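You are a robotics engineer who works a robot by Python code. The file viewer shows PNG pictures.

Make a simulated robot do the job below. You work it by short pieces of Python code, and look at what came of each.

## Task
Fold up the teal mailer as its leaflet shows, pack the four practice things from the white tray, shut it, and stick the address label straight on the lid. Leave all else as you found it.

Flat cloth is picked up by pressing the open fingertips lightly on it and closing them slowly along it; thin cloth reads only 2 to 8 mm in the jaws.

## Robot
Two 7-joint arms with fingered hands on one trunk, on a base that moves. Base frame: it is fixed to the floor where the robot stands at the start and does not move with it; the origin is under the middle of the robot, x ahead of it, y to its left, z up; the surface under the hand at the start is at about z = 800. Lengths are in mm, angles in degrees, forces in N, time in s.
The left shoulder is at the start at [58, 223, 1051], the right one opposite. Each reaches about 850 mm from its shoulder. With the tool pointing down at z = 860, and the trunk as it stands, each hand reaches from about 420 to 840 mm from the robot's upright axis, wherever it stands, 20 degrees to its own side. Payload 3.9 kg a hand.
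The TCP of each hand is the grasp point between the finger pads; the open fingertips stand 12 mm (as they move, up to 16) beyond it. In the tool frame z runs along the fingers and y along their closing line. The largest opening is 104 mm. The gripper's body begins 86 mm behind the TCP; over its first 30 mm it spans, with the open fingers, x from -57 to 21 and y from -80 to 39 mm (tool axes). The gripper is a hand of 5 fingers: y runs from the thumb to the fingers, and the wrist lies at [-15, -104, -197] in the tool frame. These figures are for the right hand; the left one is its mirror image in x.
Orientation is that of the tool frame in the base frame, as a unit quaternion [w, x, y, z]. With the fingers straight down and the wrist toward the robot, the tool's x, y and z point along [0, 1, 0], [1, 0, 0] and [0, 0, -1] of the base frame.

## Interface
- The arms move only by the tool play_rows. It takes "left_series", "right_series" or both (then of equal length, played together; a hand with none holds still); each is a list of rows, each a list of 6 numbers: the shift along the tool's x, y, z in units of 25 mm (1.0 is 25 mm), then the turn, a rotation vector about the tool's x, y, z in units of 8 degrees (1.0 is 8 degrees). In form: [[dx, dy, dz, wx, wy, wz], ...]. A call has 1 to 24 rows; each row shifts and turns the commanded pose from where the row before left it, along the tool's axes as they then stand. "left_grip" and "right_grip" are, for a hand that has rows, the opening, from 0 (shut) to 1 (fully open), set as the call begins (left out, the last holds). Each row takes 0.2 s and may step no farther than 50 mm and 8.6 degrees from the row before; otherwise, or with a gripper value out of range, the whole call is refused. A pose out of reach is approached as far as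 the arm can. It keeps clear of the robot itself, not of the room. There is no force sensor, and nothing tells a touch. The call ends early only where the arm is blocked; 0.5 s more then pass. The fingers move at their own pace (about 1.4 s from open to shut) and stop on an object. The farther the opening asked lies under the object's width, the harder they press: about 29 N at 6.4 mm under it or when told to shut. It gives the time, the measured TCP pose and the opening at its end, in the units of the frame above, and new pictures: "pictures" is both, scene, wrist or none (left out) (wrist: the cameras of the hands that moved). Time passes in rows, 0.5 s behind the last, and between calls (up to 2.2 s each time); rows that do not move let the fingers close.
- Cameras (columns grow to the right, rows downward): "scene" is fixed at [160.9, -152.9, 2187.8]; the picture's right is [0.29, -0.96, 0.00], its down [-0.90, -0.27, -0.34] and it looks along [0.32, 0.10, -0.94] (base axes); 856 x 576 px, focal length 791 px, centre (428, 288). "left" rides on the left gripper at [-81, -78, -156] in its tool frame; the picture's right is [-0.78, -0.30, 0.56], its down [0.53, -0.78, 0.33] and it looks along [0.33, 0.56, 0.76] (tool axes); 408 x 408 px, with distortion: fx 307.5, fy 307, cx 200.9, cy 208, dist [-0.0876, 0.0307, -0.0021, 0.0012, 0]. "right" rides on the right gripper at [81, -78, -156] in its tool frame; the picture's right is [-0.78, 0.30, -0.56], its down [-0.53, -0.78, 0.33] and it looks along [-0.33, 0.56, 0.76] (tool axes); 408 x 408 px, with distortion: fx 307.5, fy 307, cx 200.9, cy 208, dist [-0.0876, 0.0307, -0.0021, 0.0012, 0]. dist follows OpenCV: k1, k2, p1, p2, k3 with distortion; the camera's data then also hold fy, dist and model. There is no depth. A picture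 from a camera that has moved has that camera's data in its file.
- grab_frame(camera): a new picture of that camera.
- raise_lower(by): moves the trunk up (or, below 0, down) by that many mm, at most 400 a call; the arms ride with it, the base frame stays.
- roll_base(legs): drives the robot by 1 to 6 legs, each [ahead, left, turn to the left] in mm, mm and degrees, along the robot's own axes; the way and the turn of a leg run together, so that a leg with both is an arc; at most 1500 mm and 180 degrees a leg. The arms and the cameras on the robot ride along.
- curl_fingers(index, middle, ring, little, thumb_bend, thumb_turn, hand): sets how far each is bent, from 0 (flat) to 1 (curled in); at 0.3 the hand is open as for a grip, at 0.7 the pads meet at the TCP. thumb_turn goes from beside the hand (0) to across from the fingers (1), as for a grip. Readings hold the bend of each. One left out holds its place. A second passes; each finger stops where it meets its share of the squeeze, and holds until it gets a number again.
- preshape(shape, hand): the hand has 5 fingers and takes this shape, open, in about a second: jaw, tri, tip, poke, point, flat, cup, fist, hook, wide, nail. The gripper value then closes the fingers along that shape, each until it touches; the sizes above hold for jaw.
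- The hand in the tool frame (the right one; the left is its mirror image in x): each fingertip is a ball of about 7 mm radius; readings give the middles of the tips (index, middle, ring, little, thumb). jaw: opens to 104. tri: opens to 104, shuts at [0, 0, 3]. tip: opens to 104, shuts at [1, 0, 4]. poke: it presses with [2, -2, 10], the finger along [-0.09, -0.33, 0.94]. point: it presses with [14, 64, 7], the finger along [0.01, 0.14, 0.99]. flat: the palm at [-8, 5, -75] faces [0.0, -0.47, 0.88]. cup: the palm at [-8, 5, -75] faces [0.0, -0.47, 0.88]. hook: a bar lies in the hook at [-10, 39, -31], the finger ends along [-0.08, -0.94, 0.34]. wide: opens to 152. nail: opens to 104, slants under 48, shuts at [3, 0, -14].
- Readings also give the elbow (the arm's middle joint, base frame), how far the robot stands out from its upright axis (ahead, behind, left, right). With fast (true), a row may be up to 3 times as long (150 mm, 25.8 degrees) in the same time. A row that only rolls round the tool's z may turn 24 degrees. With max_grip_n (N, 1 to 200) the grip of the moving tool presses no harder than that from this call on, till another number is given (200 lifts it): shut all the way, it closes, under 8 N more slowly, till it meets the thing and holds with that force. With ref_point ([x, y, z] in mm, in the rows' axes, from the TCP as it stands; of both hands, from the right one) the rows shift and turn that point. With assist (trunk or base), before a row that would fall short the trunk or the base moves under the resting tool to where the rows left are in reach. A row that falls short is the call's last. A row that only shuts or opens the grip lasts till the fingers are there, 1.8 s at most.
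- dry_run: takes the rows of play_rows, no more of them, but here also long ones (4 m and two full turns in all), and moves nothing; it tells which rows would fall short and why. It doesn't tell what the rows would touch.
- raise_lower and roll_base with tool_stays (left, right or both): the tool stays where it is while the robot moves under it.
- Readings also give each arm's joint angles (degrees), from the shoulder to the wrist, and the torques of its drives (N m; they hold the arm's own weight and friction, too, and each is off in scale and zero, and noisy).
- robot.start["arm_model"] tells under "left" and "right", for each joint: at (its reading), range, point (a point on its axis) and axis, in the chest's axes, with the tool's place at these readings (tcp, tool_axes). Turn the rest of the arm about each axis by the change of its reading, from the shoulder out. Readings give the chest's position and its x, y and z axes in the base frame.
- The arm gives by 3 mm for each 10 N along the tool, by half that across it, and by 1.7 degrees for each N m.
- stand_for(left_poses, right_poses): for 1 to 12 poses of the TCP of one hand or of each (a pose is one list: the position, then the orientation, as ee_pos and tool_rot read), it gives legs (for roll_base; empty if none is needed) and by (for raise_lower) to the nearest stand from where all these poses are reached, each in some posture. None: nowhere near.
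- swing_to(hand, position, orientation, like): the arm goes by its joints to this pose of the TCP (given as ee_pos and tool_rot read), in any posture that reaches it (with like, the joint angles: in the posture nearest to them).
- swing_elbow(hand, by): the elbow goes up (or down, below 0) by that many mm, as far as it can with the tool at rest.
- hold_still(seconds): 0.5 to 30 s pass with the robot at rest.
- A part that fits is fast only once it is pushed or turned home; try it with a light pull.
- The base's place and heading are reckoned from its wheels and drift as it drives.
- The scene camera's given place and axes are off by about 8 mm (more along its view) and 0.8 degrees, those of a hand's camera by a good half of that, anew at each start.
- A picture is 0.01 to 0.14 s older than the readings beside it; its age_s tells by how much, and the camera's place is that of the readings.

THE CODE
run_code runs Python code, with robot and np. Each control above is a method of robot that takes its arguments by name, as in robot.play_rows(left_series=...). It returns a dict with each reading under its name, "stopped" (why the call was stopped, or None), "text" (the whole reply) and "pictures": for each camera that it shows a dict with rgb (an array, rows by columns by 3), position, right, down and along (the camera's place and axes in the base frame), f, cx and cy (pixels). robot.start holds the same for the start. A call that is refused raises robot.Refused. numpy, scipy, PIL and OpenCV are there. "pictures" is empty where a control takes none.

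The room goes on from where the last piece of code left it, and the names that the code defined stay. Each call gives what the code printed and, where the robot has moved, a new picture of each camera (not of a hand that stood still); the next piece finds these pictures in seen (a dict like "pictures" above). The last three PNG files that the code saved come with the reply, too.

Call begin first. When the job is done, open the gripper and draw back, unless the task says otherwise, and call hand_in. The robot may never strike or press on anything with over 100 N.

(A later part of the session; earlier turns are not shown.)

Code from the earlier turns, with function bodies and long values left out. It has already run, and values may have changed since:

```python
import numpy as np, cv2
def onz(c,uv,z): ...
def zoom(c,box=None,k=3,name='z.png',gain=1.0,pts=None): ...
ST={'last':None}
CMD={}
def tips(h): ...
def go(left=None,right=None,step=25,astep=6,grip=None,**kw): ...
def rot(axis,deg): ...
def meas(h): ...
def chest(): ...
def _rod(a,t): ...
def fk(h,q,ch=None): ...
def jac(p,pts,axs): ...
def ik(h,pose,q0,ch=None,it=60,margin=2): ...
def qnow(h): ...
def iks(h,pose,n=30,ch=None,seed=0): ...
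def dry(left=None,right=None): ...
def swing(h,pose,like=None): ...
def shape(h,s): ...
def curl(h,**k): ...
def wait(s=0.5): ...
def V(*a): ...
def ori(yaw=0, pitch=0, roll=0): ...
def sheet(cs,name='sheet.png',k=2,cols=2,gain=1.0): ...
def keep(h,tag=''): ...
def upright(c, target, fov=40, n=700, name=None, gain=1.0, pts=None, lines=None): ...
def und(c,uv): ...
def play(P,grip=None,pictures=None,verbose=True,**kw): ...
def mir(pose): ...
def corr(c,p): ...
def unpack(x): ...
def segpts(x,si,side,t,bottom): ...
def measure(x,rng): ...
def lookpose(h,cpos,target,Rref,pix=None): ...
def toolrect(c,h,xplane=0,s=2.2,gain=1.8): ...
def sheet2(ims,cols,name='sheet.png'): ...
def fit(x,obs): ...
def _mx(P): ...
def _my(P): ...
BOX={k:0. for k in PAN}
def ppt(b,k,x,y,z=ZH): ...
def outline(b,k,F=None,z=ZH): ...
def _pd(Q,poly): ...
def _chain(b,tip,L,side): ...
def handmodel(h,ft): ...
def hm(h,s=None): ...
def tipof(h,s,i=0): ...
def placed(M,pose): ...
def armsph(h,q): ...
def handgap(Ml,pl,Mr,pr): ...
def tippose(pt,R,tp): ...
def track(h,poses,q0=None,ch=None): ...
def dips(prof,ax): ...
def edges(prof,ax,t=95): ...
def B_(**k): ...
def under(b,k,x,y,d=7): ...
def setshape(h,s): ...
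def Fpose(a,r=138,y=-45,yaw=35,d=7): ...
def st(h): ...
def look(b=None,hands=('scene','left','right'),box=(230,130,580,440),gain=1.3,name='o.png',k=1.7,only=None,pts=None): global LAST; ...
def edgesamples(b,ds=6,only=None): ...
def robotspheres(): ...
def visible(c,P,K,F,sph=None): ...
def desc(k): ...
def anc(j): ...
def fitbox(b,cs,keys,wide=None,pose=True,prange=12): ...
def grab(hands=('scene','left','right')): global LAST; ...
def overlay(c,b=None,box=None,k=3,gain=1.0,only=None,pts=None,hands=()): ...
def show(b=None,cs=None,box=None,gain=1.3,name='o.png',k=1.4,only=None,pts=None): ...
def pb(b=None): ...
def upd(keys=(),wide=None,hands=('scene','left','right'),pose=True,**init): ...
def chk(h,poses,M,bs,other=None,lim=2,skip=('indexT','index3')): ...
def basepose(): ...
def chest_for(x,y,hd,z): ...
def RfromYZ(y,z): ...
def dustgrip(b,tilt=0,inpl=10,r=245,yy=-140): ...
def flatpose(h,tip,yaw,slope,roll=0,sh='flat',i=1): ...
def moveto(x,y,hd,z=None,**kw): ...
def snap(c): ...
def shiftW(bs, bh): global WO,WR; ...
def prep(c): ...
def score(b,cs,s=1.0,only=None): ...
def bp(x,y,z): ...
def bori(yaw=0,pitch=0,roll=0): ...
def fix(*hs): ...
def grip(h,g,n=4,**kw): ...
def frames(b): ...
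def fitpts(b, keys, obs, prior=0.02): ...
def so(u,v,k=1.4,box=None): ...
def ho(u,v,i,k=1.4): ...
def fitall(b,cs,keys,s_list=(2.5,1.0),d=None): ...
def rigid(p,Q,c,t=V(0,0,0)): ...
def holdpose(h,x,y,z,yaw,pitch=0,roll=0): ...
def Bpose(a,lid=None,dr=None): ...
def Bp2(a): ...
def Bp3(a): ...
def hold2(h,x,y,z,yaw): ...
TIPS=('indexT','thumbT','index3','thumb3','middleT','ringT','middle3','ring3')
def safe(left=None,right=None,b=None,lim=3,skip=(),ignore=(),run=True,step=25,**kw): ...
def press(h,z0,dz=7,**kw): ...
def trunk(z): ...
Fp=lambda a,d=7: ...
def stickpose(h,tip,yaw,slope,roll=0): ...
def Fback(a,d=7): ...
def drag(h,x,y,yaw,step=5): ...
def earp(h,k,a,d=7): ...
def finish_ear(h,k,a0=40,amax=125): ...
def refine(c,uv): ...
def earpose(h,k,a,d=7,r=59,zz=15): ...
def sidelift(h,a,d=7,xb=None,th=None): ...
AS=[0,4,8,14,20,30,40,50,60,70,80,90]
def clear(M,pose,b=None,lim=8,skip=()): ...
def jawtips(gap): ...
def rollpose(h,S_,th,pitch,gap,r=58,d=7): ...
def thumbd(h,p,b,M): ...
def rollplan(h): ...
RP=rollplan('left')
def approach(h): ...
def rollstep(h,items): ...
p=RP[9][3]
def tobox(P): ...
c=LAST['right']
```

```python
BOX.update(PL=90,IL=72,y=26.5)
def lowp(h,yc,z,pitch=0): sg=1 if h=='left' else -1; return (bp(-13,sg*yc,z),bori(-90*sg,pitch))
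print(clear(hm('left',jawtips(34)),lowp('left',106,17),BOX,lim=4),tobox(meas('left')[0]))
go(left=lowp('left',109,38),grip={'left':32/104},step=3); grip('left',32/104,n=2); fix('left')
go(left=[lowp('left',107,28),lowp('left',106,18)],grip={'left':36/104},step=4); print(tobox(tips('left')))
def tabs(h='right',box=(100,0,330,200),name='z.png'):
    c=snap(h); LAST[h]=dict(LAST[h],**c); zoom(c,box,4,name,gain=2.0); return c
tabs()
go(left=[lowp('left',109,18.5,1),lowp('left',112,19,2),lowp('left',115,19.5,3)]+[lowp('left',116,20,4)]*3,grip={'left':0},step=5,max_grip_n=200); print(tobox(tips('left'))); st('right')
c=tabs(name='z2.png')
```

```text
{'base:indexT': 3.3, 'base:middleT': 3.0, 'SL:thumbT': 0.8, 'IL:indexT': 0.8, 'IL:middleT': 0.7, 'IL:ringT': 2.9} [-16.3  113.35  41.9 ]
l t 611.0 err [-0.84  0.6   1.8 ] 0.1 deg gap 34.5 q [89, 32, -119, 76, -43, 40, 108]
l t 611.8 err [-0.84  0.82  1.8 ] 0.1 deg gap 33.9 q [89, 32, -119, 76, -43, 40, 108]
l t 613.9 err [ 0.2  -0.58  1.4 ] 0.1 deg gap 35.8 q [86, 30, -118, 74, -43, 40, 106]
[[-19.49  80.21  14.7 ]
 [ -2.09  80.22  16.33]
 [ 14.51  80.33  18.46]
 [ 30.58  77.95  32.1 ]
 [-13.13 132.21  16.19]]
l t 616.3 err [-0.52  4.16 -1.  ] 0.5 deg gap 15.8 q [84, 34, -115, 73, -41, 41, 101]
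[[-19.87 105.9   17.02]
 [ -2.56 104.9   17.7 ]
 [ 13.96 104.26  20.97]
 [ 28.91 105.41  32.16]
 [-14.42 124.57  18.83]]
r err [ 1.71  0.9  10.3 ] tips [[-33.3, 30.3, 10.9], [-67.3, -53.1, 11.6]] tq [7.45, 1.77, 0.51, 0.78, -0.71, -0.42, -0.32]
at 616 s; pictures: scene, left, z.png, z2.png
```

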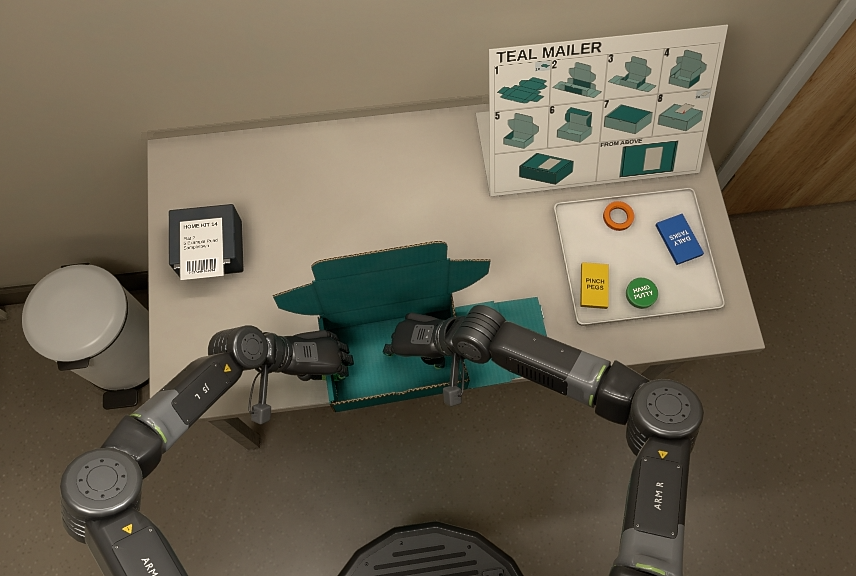

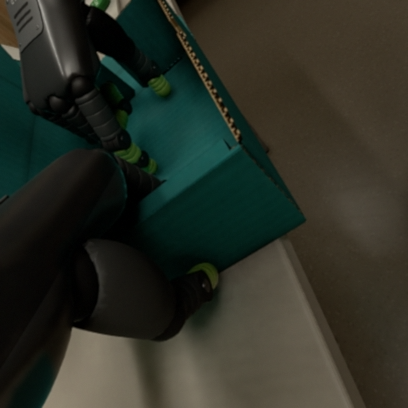

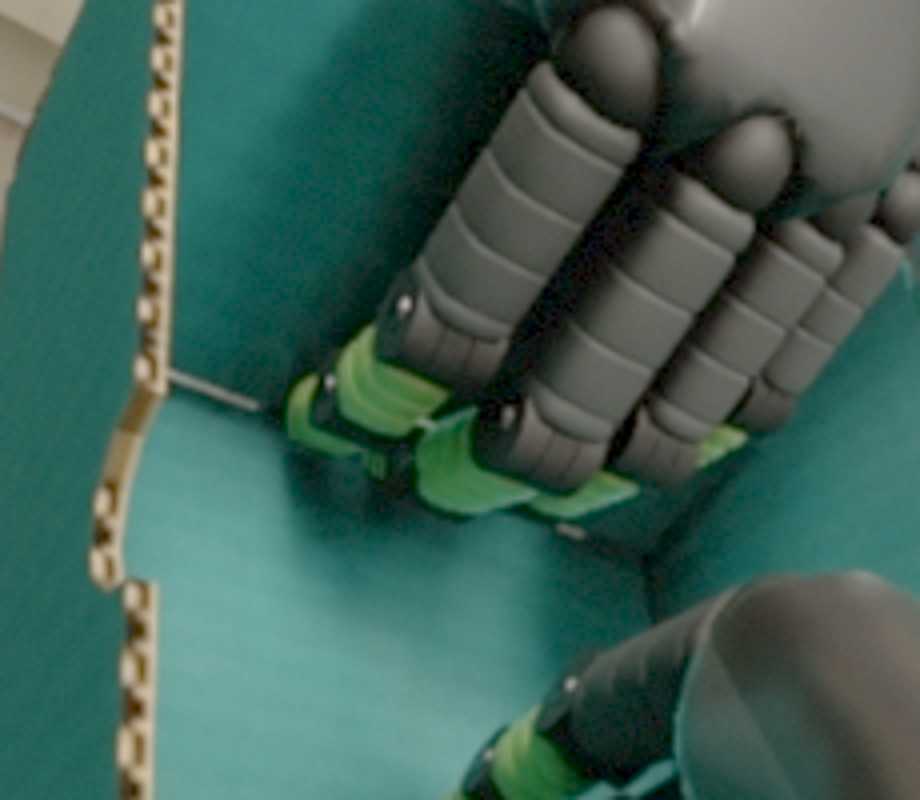

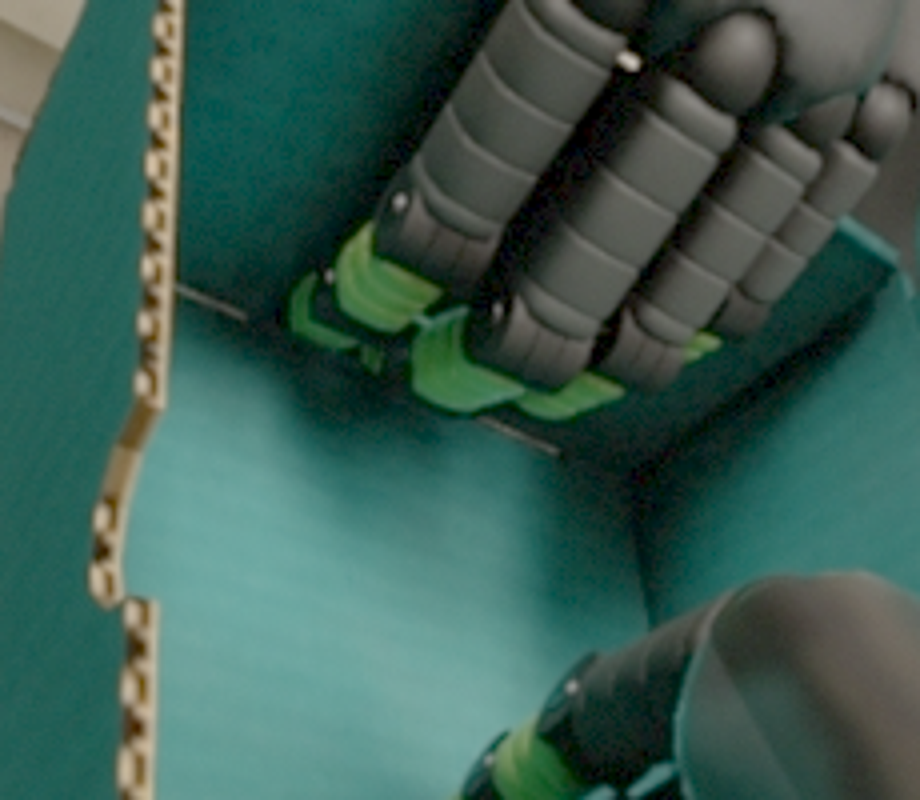

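```python
upd([],PL=90,IL=88,y=24)
c=LAST['right']
for u,v in ((180,290),(245,318),(480,420),(558,453),(635,480)): print(tobox(onz(c,(100+u/4-.5,v/4-.5),3)))
print(tobox(tips('left')),ST['last']['left_finger_gap'],ST['last']['left_fingertips'])
show(BOX,gain=1.8)
```

```text
{'F': 88.0, 'B': 87.5, 'lid': -2.0, 'EBL': 95.5, 'EFL': 93.5, 'SL': 90.0, 'PL': 90.0, 'IL': 88.0, 'EBR': 95.0, 'EFR': 97.5, 'x': -42.5, 'y': 24.5, 'yaw': 1.5}
[-44.81 111.04   3.  ]
[-30.81 111.09   3.  ]
[ 27.56 111.54   3.  ]
[ 50.39 112.18   3.  ]
[ 75.45 114.78   3.  ]
[[-20.73 107.9   17.02]
 [ -3.42 106.93  17.7 ]
 [ 13.1  106.31  20.97]
 [ 28.05 107.49  32.16]
 [-15.31 126.58  18.83]] 15.8 [[-6.5, 14.1, 2.9], [10.8, 15.2, 2.2], [27.3, 16.1, -1.1], [42.2, 15.7, -12.4], [-1.0, -4.4, -0.1]]
at 616 s; pictures: o.png
```

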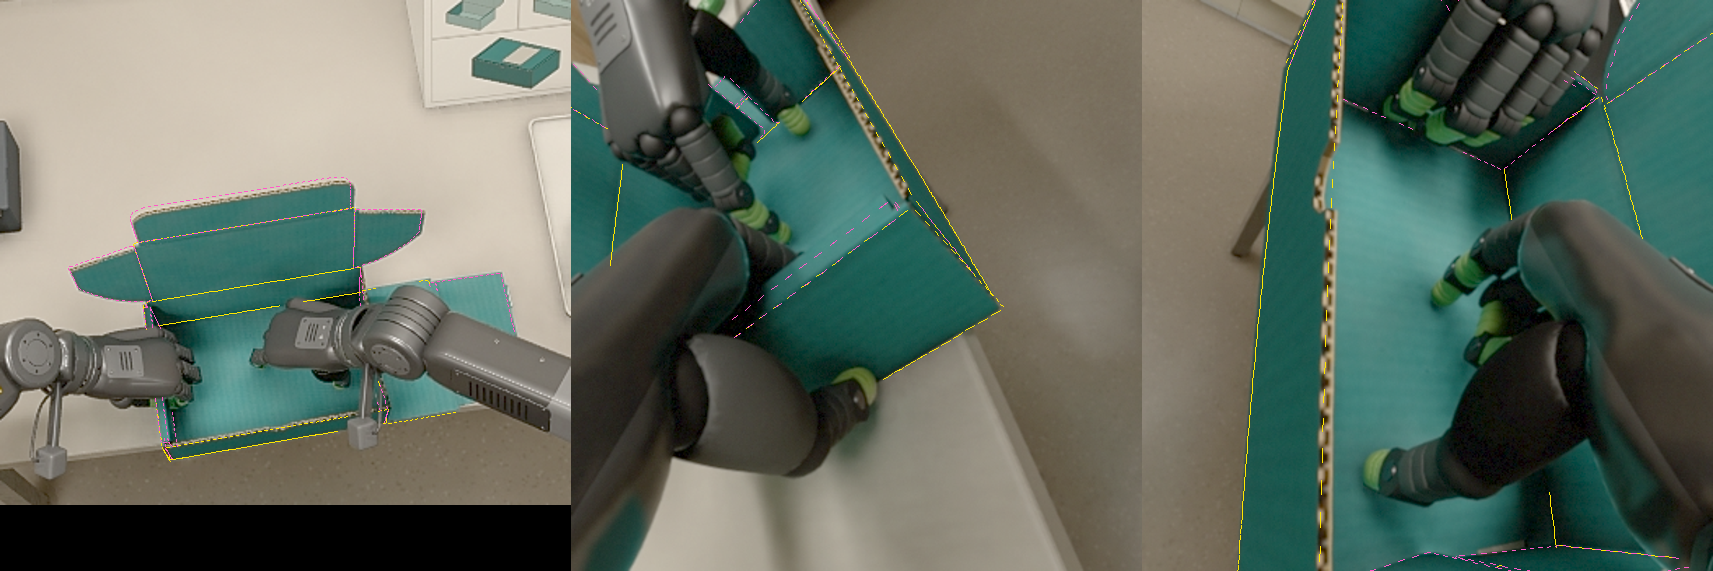

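```python
go(left=[lowp('left',116,20,3)]*3,grip={'left':40/104}); wait(1)
c=tabs(); print(tobox(tips('left')))
```

```text
l t 618.1 err [-1.04 -0.24  0.5 ] 0.2 deg gap 39.9 q [84, 33, -115, 73, -41, 41, 102]
[[-19.83  88.2   18.94]
 [ -3.73  88.95  18.35]
 [ 12.68  88.24  22.25]
 [ 28.23  87.41  34.88]
 [-14.2  143.87  16.46]]
at 619 s; pictures: scene, left, z.png
```

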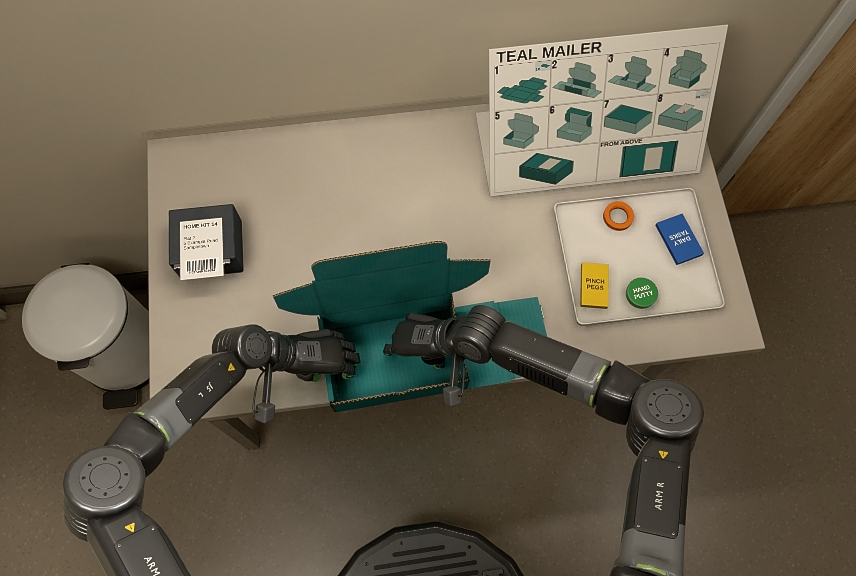

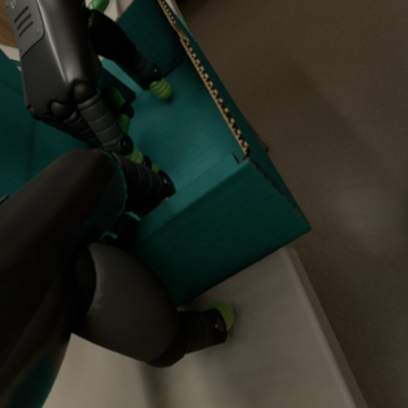

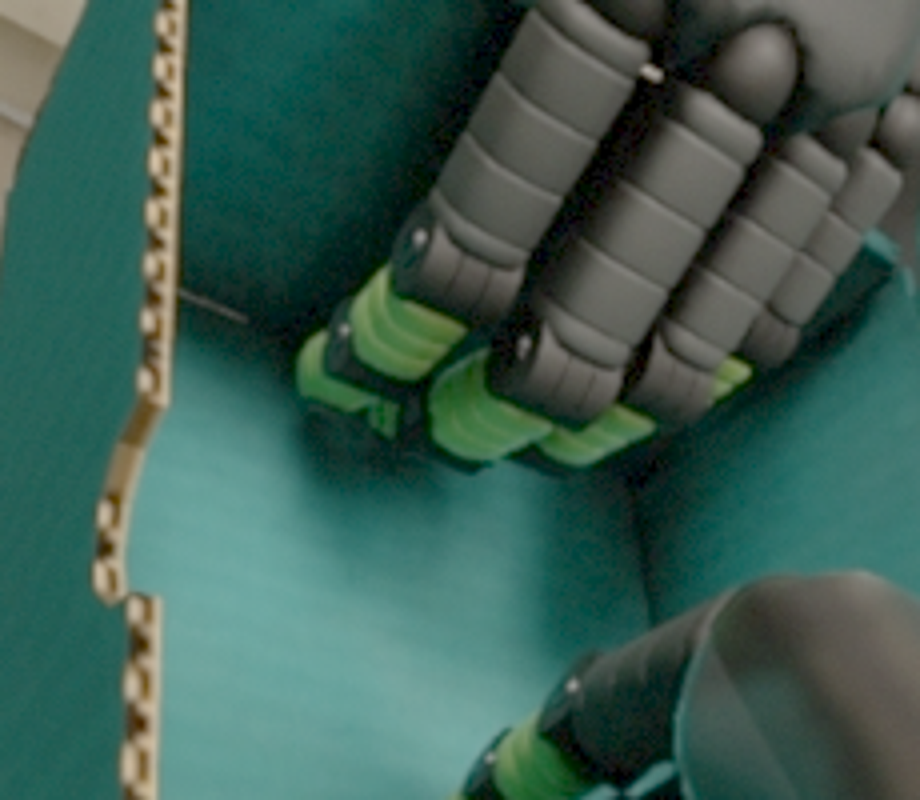

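```python
go(left=[lowp('left',116,60,3),lowp('left',116,110,3),(bp(-50,230,150),bori(-70,10))],step=14); wait(2)
upd(['SL','F'],PL=90,IL=90,SL=88,EFL=90,EBL=90,B=89,wide={'SL':4,'F':4}); show(BOX,gain=1.6); c=tabs()
```

```text
l t 623.6 err [-0.91 -0.5   0.9 ] 0.3 deg gap 39.9 q [104, 63, -120, 100, -45, 36, 119]
{'F': 89.0, 'B': 89.0, 'lid': -2.0, 'EBL': 90.0, 'EFL': 90.0, 'SL': 89.0, 'PL': 90.0, 'IL': 90.0, 'EBR': 95.0, 'EFR': 97.5, 'x': -42.4, 'y': 23.6, 'yaw': 1.9}
at 626 s; pictures: scene, left, o.png, z.png
```

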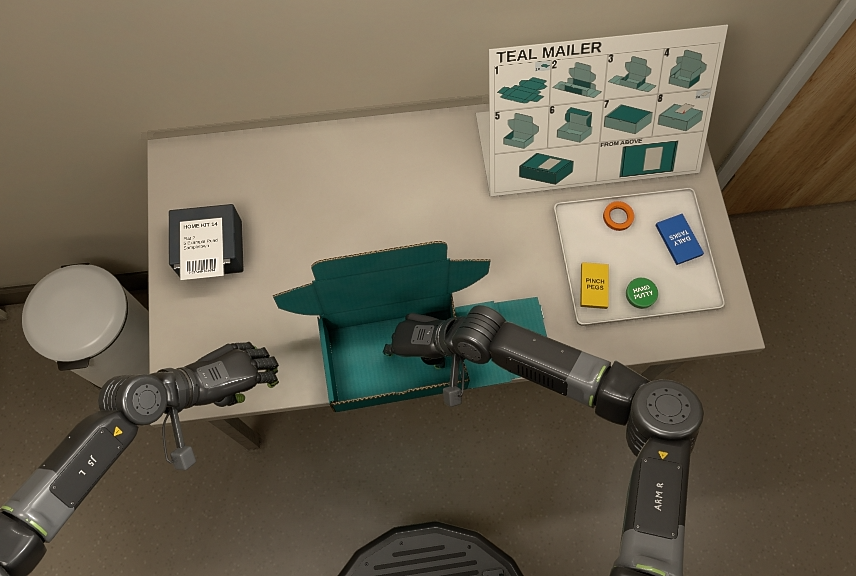

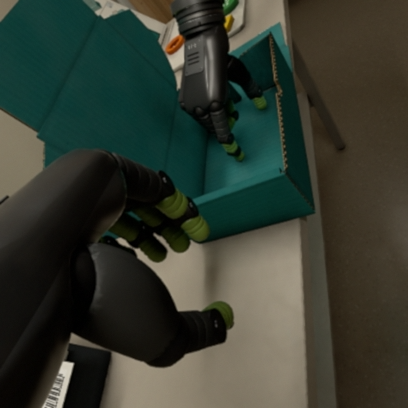

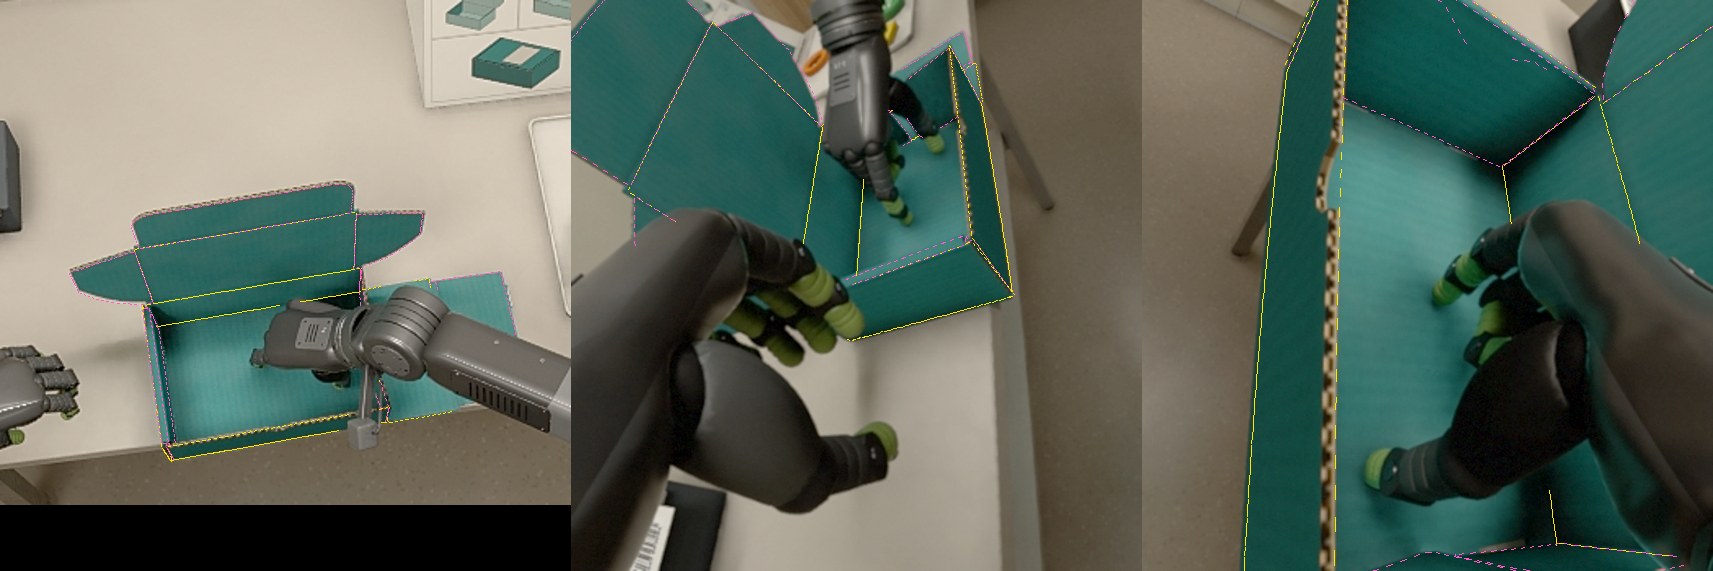

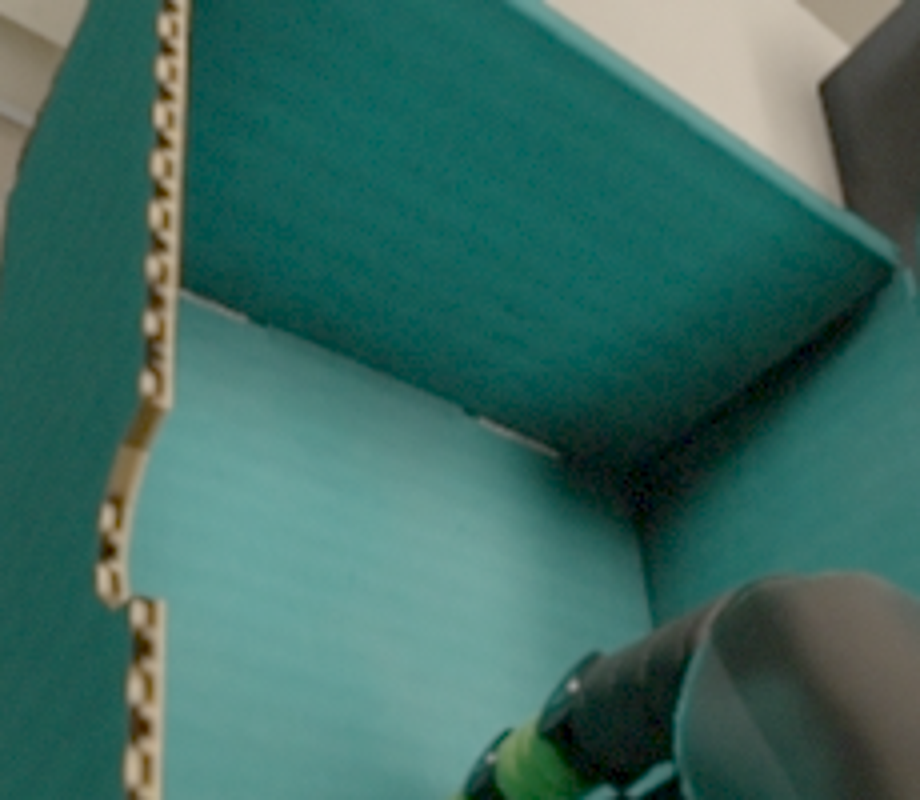

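```python
go(right=(CMD['right'][0]+V(0,0,25),CMD['right'][1]),step=8,verbose=False); c=CMD['right']
safe(right=[(c[0]+V(0,0,90),c[1]),(V(-90,-250,170),ori(55,10))],step=22,lim=0)
safe(left=[lowp('left',117,115),lowp('left',117,52)],step=15,lim=2); fix('left')
grip('left',0,n=5,max_grip_n=20)
c0=CMD['left'][0].copy()
go(left=rigid(CMD['left'],rot([0,0,1],-8),c0,V(8,0,2)),step=3,astep=1)
BOX.update(x=-48,y=24,yaw=-4); upd([]); show(BOX)
print(ppt(BOX,'IR',-73,-250))
```

```text
r t 631.4 err [-4.02  0.84 -1.1 ] 0.4 deg gap 79.9 q [72, 73, -77, 104, 109, -44, -37]
l t 635.4 err [0.12 0.17 0.  ] 0.4 deg gap 39.9 q [90, 33, -118, 78, -45, 41, 110]
l t 638.3 err [-0.86 -0.25  0.2 ] 0.7 deg gap 4.9 q [90, 33, -117, 77, -44, 42, 108]
l t 640.2 err [-1.32 -1.16 -0.9 ] 0.6 deg gap 4.5 q [88, 30, -114, 70, -42, 51, 100]
{'F': 89.0, 'B': 89.0, 'lid': -2.0, 'EBL': 90.0, 'EFL': 90.0, 'SL': 89.0, 'PL': 90.0, 'IL': 90.0, 'EBR': 95.0, 'EFR': 97.5, 'x': -29.4, 'y': 23.0, 'yaw': 4.3}
[ -83.25 -231.8     1.5 ]
at 640 s; pictures: scene, right, left, o.png
```

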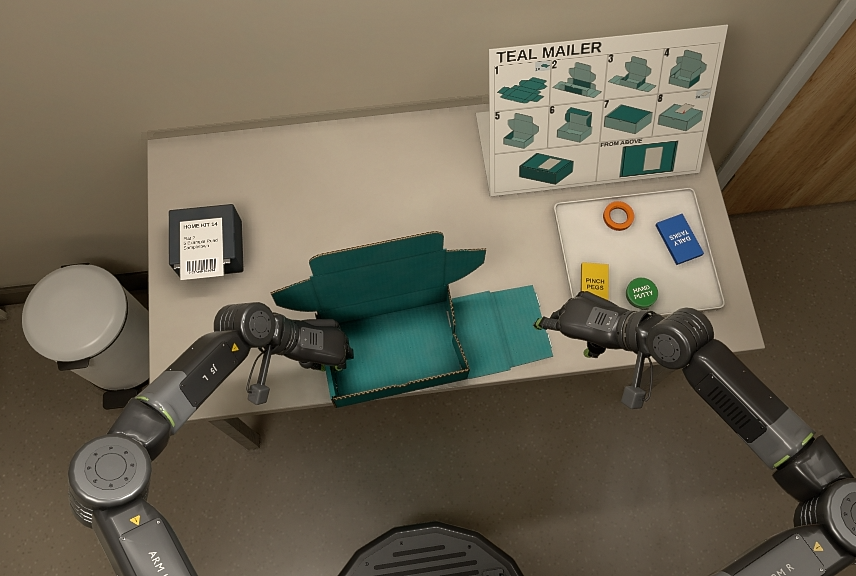

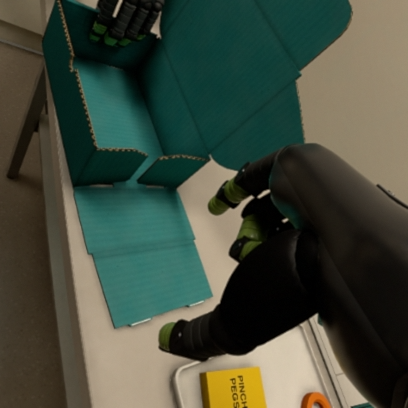

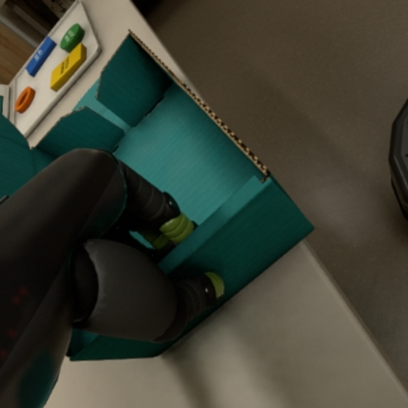

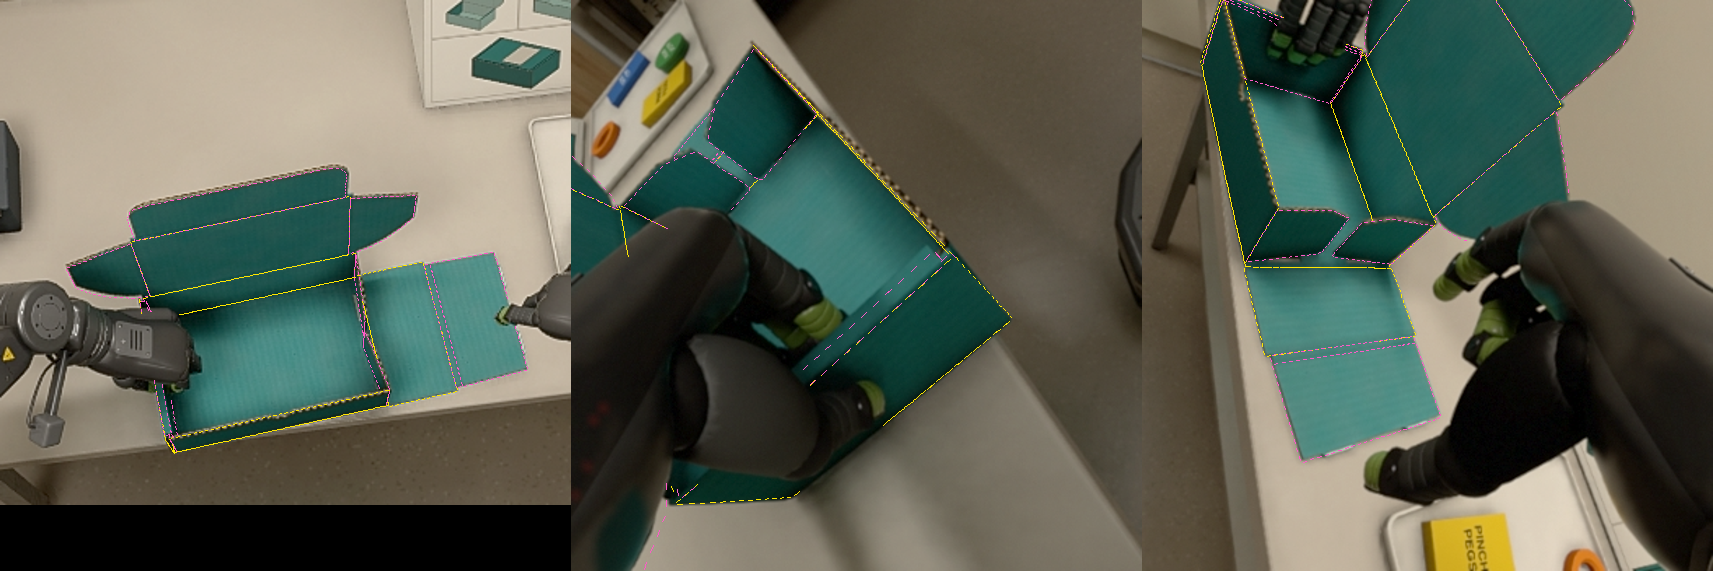

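```python
setshape('right','stick'); wait(.5)
def pullp(b,d=8): return stickpose('right',ppt(b,'base',-77+1.5+d,-80,32),110-(BOX['yaw']-b['yaw']),68)
p0=pullp(BOX,20)
safe(right=[(p0[0]+V(-10,-40,110),p0[1]),(p0[0]+V(0,0,70),p0[1]),p0],run=False,lim=2)
piv=bp(-13,117,0)
def about(b,piv,dy):
    c=piv+rot([0,0,1],dy)@(V(b['x'],b['y'],0)-piv); return dict(b,x=c[0],y=c[1],yaw=b['yaw']+dy)
tg=about(BOX,piv,-10); print(tg['x'],tg['y'],ppt(tg,'IR',-73,-250)); print(clear(hm('right'),pullp(tg),tg,lim=5),clear(hm('left'),meas('left'),tg,lim=5,skip=TIPS))
```

```text
-49.821067207694796 20.976471156002205 [-147.1  -220.61    1.5 ]
{'F:index2': 3.9, 'F:index3': 3.0, 'F:indexT': 2.4} {'EBL:little3': 0.9, 'EBL:littleT': -1.6, 'SL:littleT': 2.5, 'PL:little2': 1.8, 'PL:little3': 1.8, 'IL:little2': 1.7, 'IL:little3': -2.1, 'IL:littleT': -4.7}
at 646 s; pictures: scene, right
```

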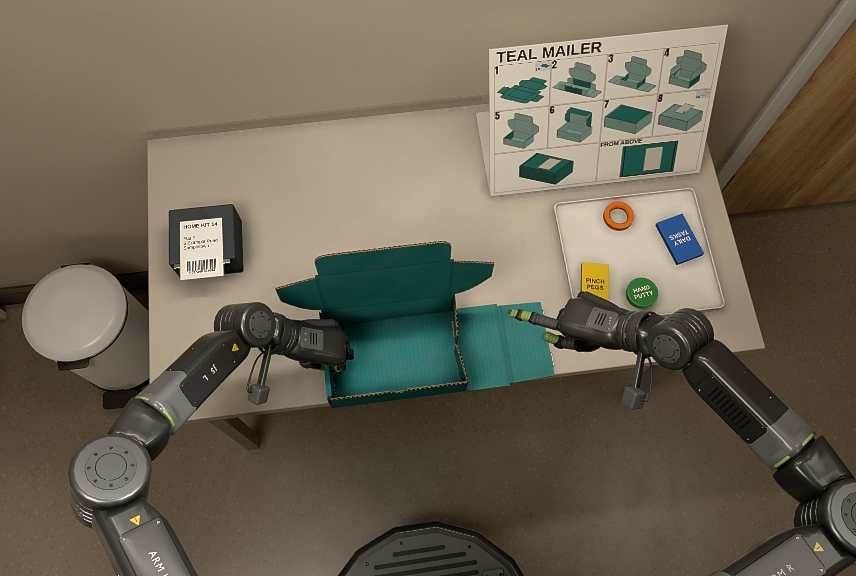

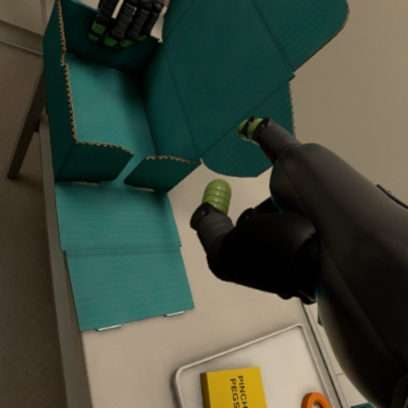

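```python
wait(8); BOX.update(about(BOX,piv,-8)); upd([]); print(ppt(BOX,'IR',-73,-250),ST['last']['left_fingertips'])
```

```text
{'F': 89.0, 'B': 89.0, 'lid': -2.0, 'EBL': 90.0, 'EFL': 90.0, 'SL': 89.0, 'PL': 90.0, 'IL': 90.0, 'EBR': 95.0, 'EFR': 97.5, 'x': -38.3, 'y': 23.5, 'yaw': 0.9}
[-107.19 -227.64    1.5 ] [[-7.3, 10.2, 4.1], [10.7, 8.5, 2.9], [28.5, 6.5, 1.1], [42.9, 4.9, -12.2], [-1.2, -9.9, 3.2]]
at 654 s; pictures: scene
```

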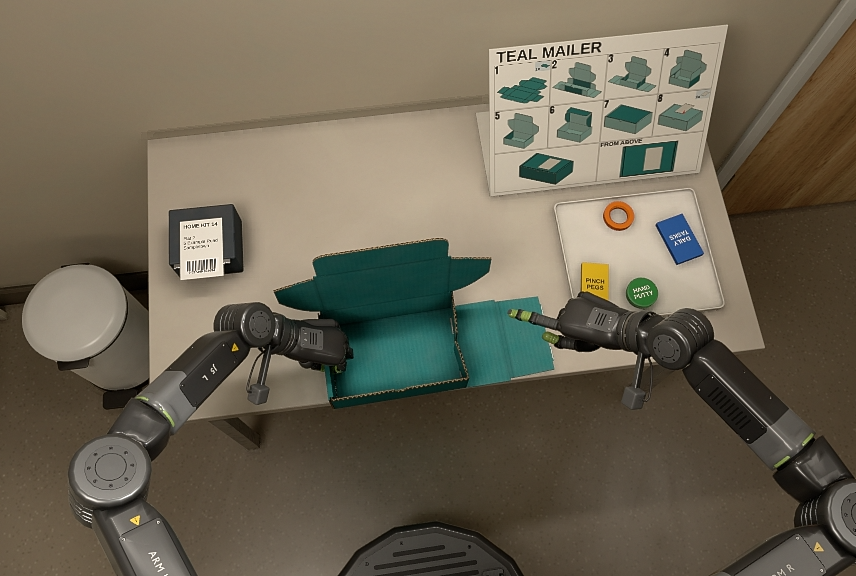

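```python
piv=bp(-13,117,0); p0=pullp(BOX,20)
safe(right=[(p0[0]+V(-10,-40,110),p0[1]),(p0[0]+V(0,0,70),p0[1]),p0],lim=2,step=20); fix('right')
tg=about(BOX,piv,-5.5)
go(right=pullp(tg,6),step=4,astep=2)
grip('left',40/104,n=4)
BOX.update(tg); upd([]); print(ppt(BOX,'IR',-73,-250)); show(BOX)
```

```text
r t 658.9 err [ 0.53  0.   -1.74] 0.2 deg gap 50.1 q [80, 29, -94, 76, 89, -76, -64]
r t 662.1 err [-1.96 -0.04  1.36] 0.2 deg gap 48.4 q [81, 34, -95, 88, 87, -74, -51]
l t 665.1 err [ 0.08 -1.93  0.7 ] 0.2 deg gap 39.6 q [89, 31, -115, 72, -43, 50, 101]
{'F': 89.0, 'B': 89.0, 'lid': -2.0, 'EBL': 90.0, 'EFL': 90.0, 'SL': 89.0, 'PL': 90.0, 'IL': 90.0, 'EBR': 95.0, 'EFR': 97.5, 'x': -51.7, 'y': 24.2, 'yaw': -7.0}
[-154.48 -215.14    1.5 ]
at 665 s; pictures: scene, right, left, o.png
```

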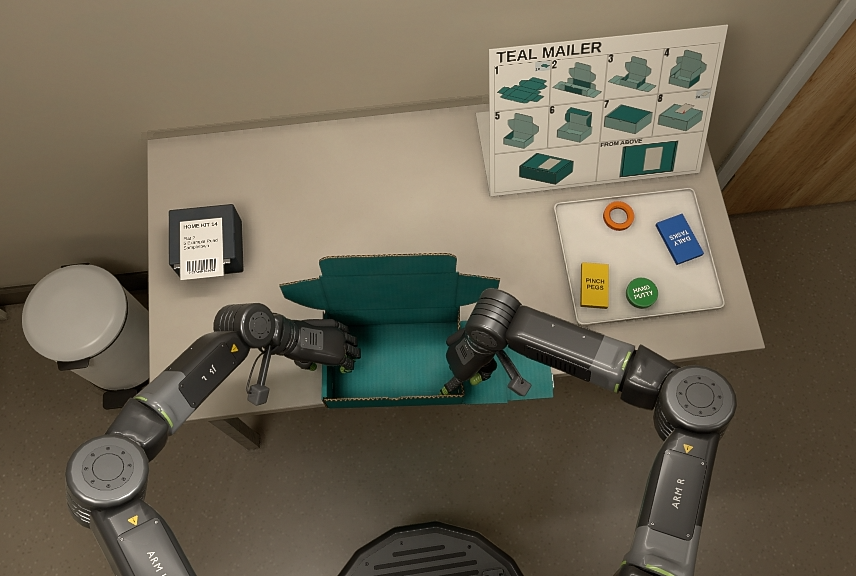

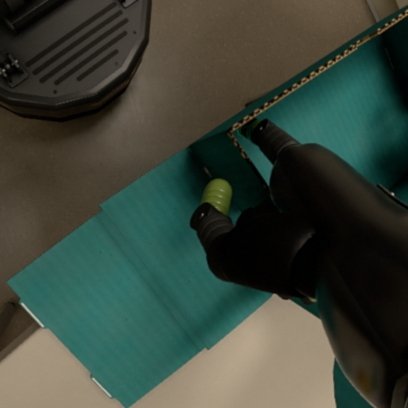

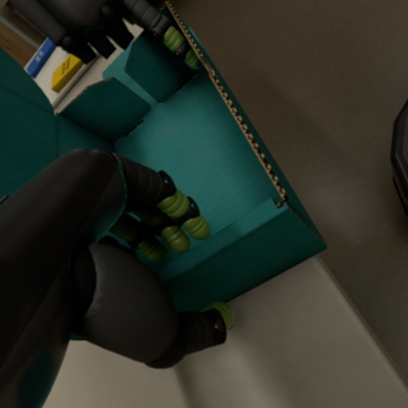

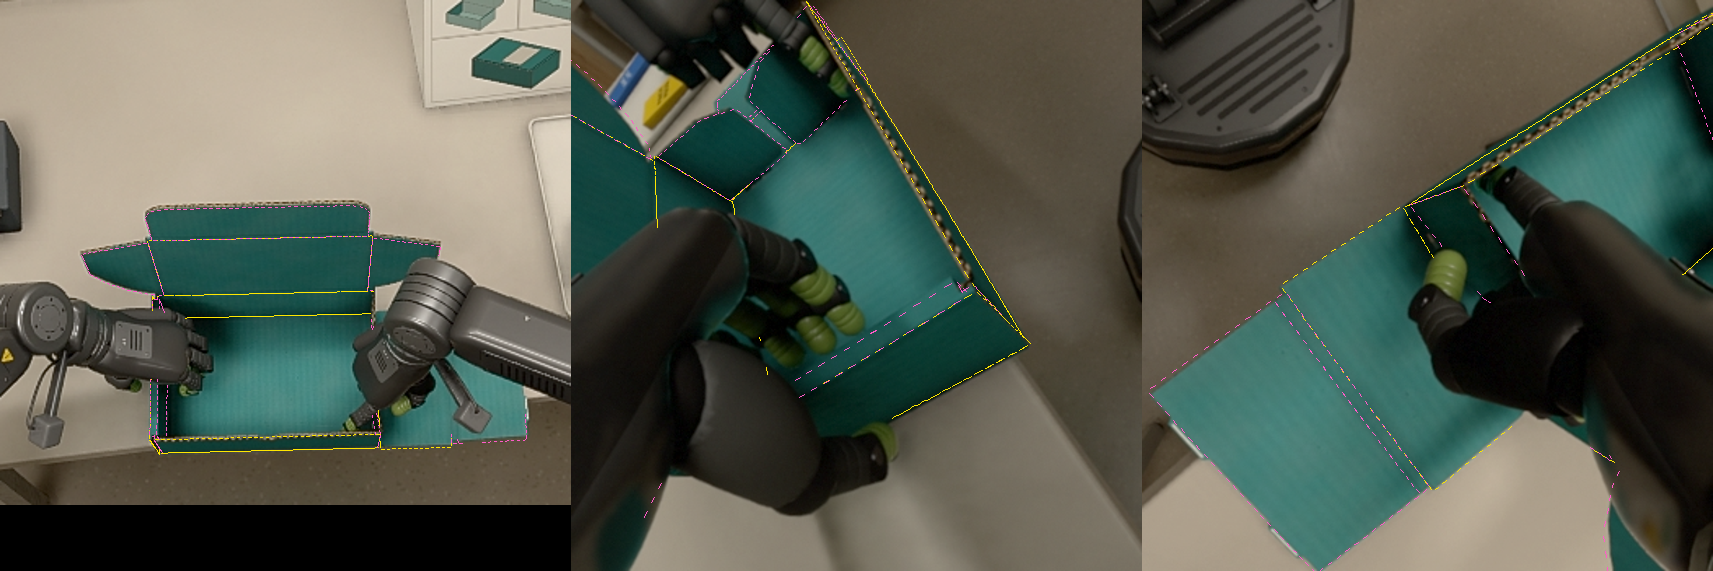

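```python
c=CMD['right']; safe(right=[(c[0]+V(8,0,0),c[1]),(c[0]+V(8,0,75),c[1]),(c[0]+V(-40,-110,90),ori(60,10))],step=18,lim=-2)
c=CMD['left']; safe(left=(c[0]+V(0,0,70),c[1]),step=18,lim=-2)
setshape('left','tip'); grip('left',.75,n=3)
hl=hold2('left',-3,34,22,-66)
safe(left=[(hl[0]+V(-5,0,92),hl[1]),hl],step=18,lim=2); fix('left'); press('left',12,8)
XB0=-55
P=[sidelift('right',a) for a in AS]
chk('right',[p for p,b in P],hm('right'),[b for p,b in P],(hm('left'),meas('left')),lim=3,skip=('indexT','index3','index2'))
p0=sidelift('right',0,d=14)[0]
pre=[(p0[0]+V(-30,-30,90),ori(25,28)),(p0[0]+V(-45,0,0),p0[1])]
dry(right=pre+[p0]+[p for p,b in P]); safe(right=pre+[p0],lim=2,run=False)
```

```text
r t 669.5 err [-1.43 -1.12 -0.34] 0.4 deg gap 50.9 q [68, 77, -77, 108, 114, -43, -45]
l t 671.5 err [ 1.21 -0.47  1.9 ] 0.1 deg gap 39.6 q [96, 33, -114, 76, -42, 54, 106]
l t 674.8 err [ 1.17 -0.34  1.7 ] 0.1 deg gap 78.9 q [96, 33, -114, 76, -42, 54, 106]
l t 677.4 err [-1.04 -1.49  1.7 ] 0.4 deg gap 78.9 q [91, 21, -126, 77, -49, 23, 134]
l err [ 0.97 -1.44  9.  ] tips [[-36.4, 14.2, 9.9], [-63.4, 102.8, 10.0]] tq [9.33, 0.97, 0.79, -1.84, -0.5, 0.03, -0.32]
ik 0.2 [58, 80, -82, 112, 111, -18, -46] [51, 68, -91, 127, 162, 31, -95]
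every row is in reach
right fingertips at the last pose, as now bent (base frame): [[465.0, -123.0, 933.0], [427.0, -226.0, 917.0], [437.0, -238.0, 921.0], [447.0, -246.0, 924.0], [430.0, -171.0, 905.0]]
at 679 s; pictures: scene, right, left
```

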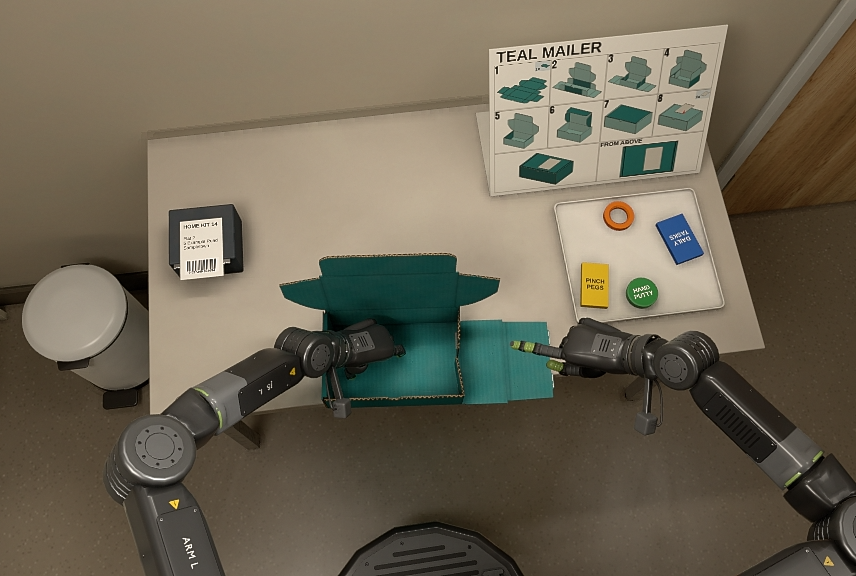

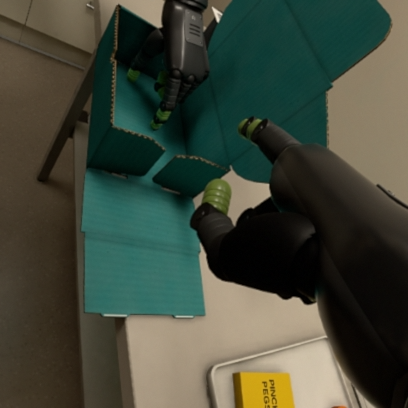

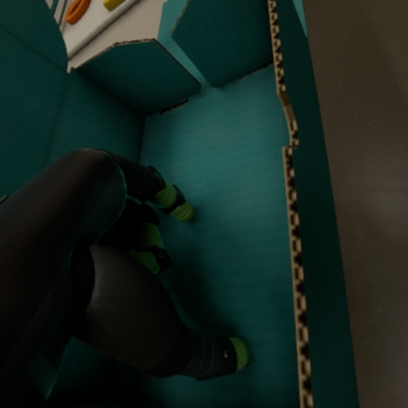

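```python
upd(['EFR','EBR','F','B'],wide={'EFR':12,'EBR':12,'F':2,'B':2})
P=[sidelift('right',a) for a in AS]; p0=sidelift('right',0,d=14)[0]
safe(right=pre,lim=2,step=20); fix('right'); safe(right=p0,lim=1,step=10)
go(right=[sidelift('right',a)[0] for a in (0,4,8,12,16,20,25,30,35,40)],step=9); st('left')
upd(['SR','PR','IR'],SR=40,PR=6,IR=6,wide={'SR':12,'PR':8,'IR':8}); show(BOX)
```

```text
{'F': 88.5, 'B': 88.5, 'lid': -2.0, 'EBL': 90.0, 'EFL': 90.0, 'SL': 89.0, 'PL': 90.0, 'IL': 90.0, 'EBR': 95.5, 'EFR': 97.0, 'x': -52.4, 'y': 25.3, 'yaw': -6.4}
r t 683.6 err [-0.58  1.29 -2.32] 0.3 deg gap 50.9 q [20, 50, -99, 85, 95, 79, -34]
r t 685.9 err [ 1.17 -2.91  0.98] 0.2 deg gap 50.9 q [25, 48, -99, 82, 97, 73, -32]
r t 690.3 err [ 0.4  -2.37  3.09] 0.2 deg gap 48.9 q [36, 68, -97, 117, 116, 53, -55]
l err [ 1.97 -0.03  8.9 ] tips [[-34.8, 14.7, 9.9], [-62.9, 102.7, 11.1]] tq [9.35, 1.09, 0.54, -1.35, -0.46, 0.25, -0.35]
{'F': 88.5, 'B': 88.5, 'lid': -2.0, 'EBL': 90.0, 'EFL': 90.0, 'SL': 89.0, 'PL': 90.0, 'IL': 90.0, 'EBR': 95.5, 'EFR': 97.0, 'SR': 45.5, 'PR': 2.5, 'IR': 6.0, 'x': -51.3, 'y': 24.5, 'yaw': -6.5}
at 691 s; pictures: scene, right, left, o.png
```

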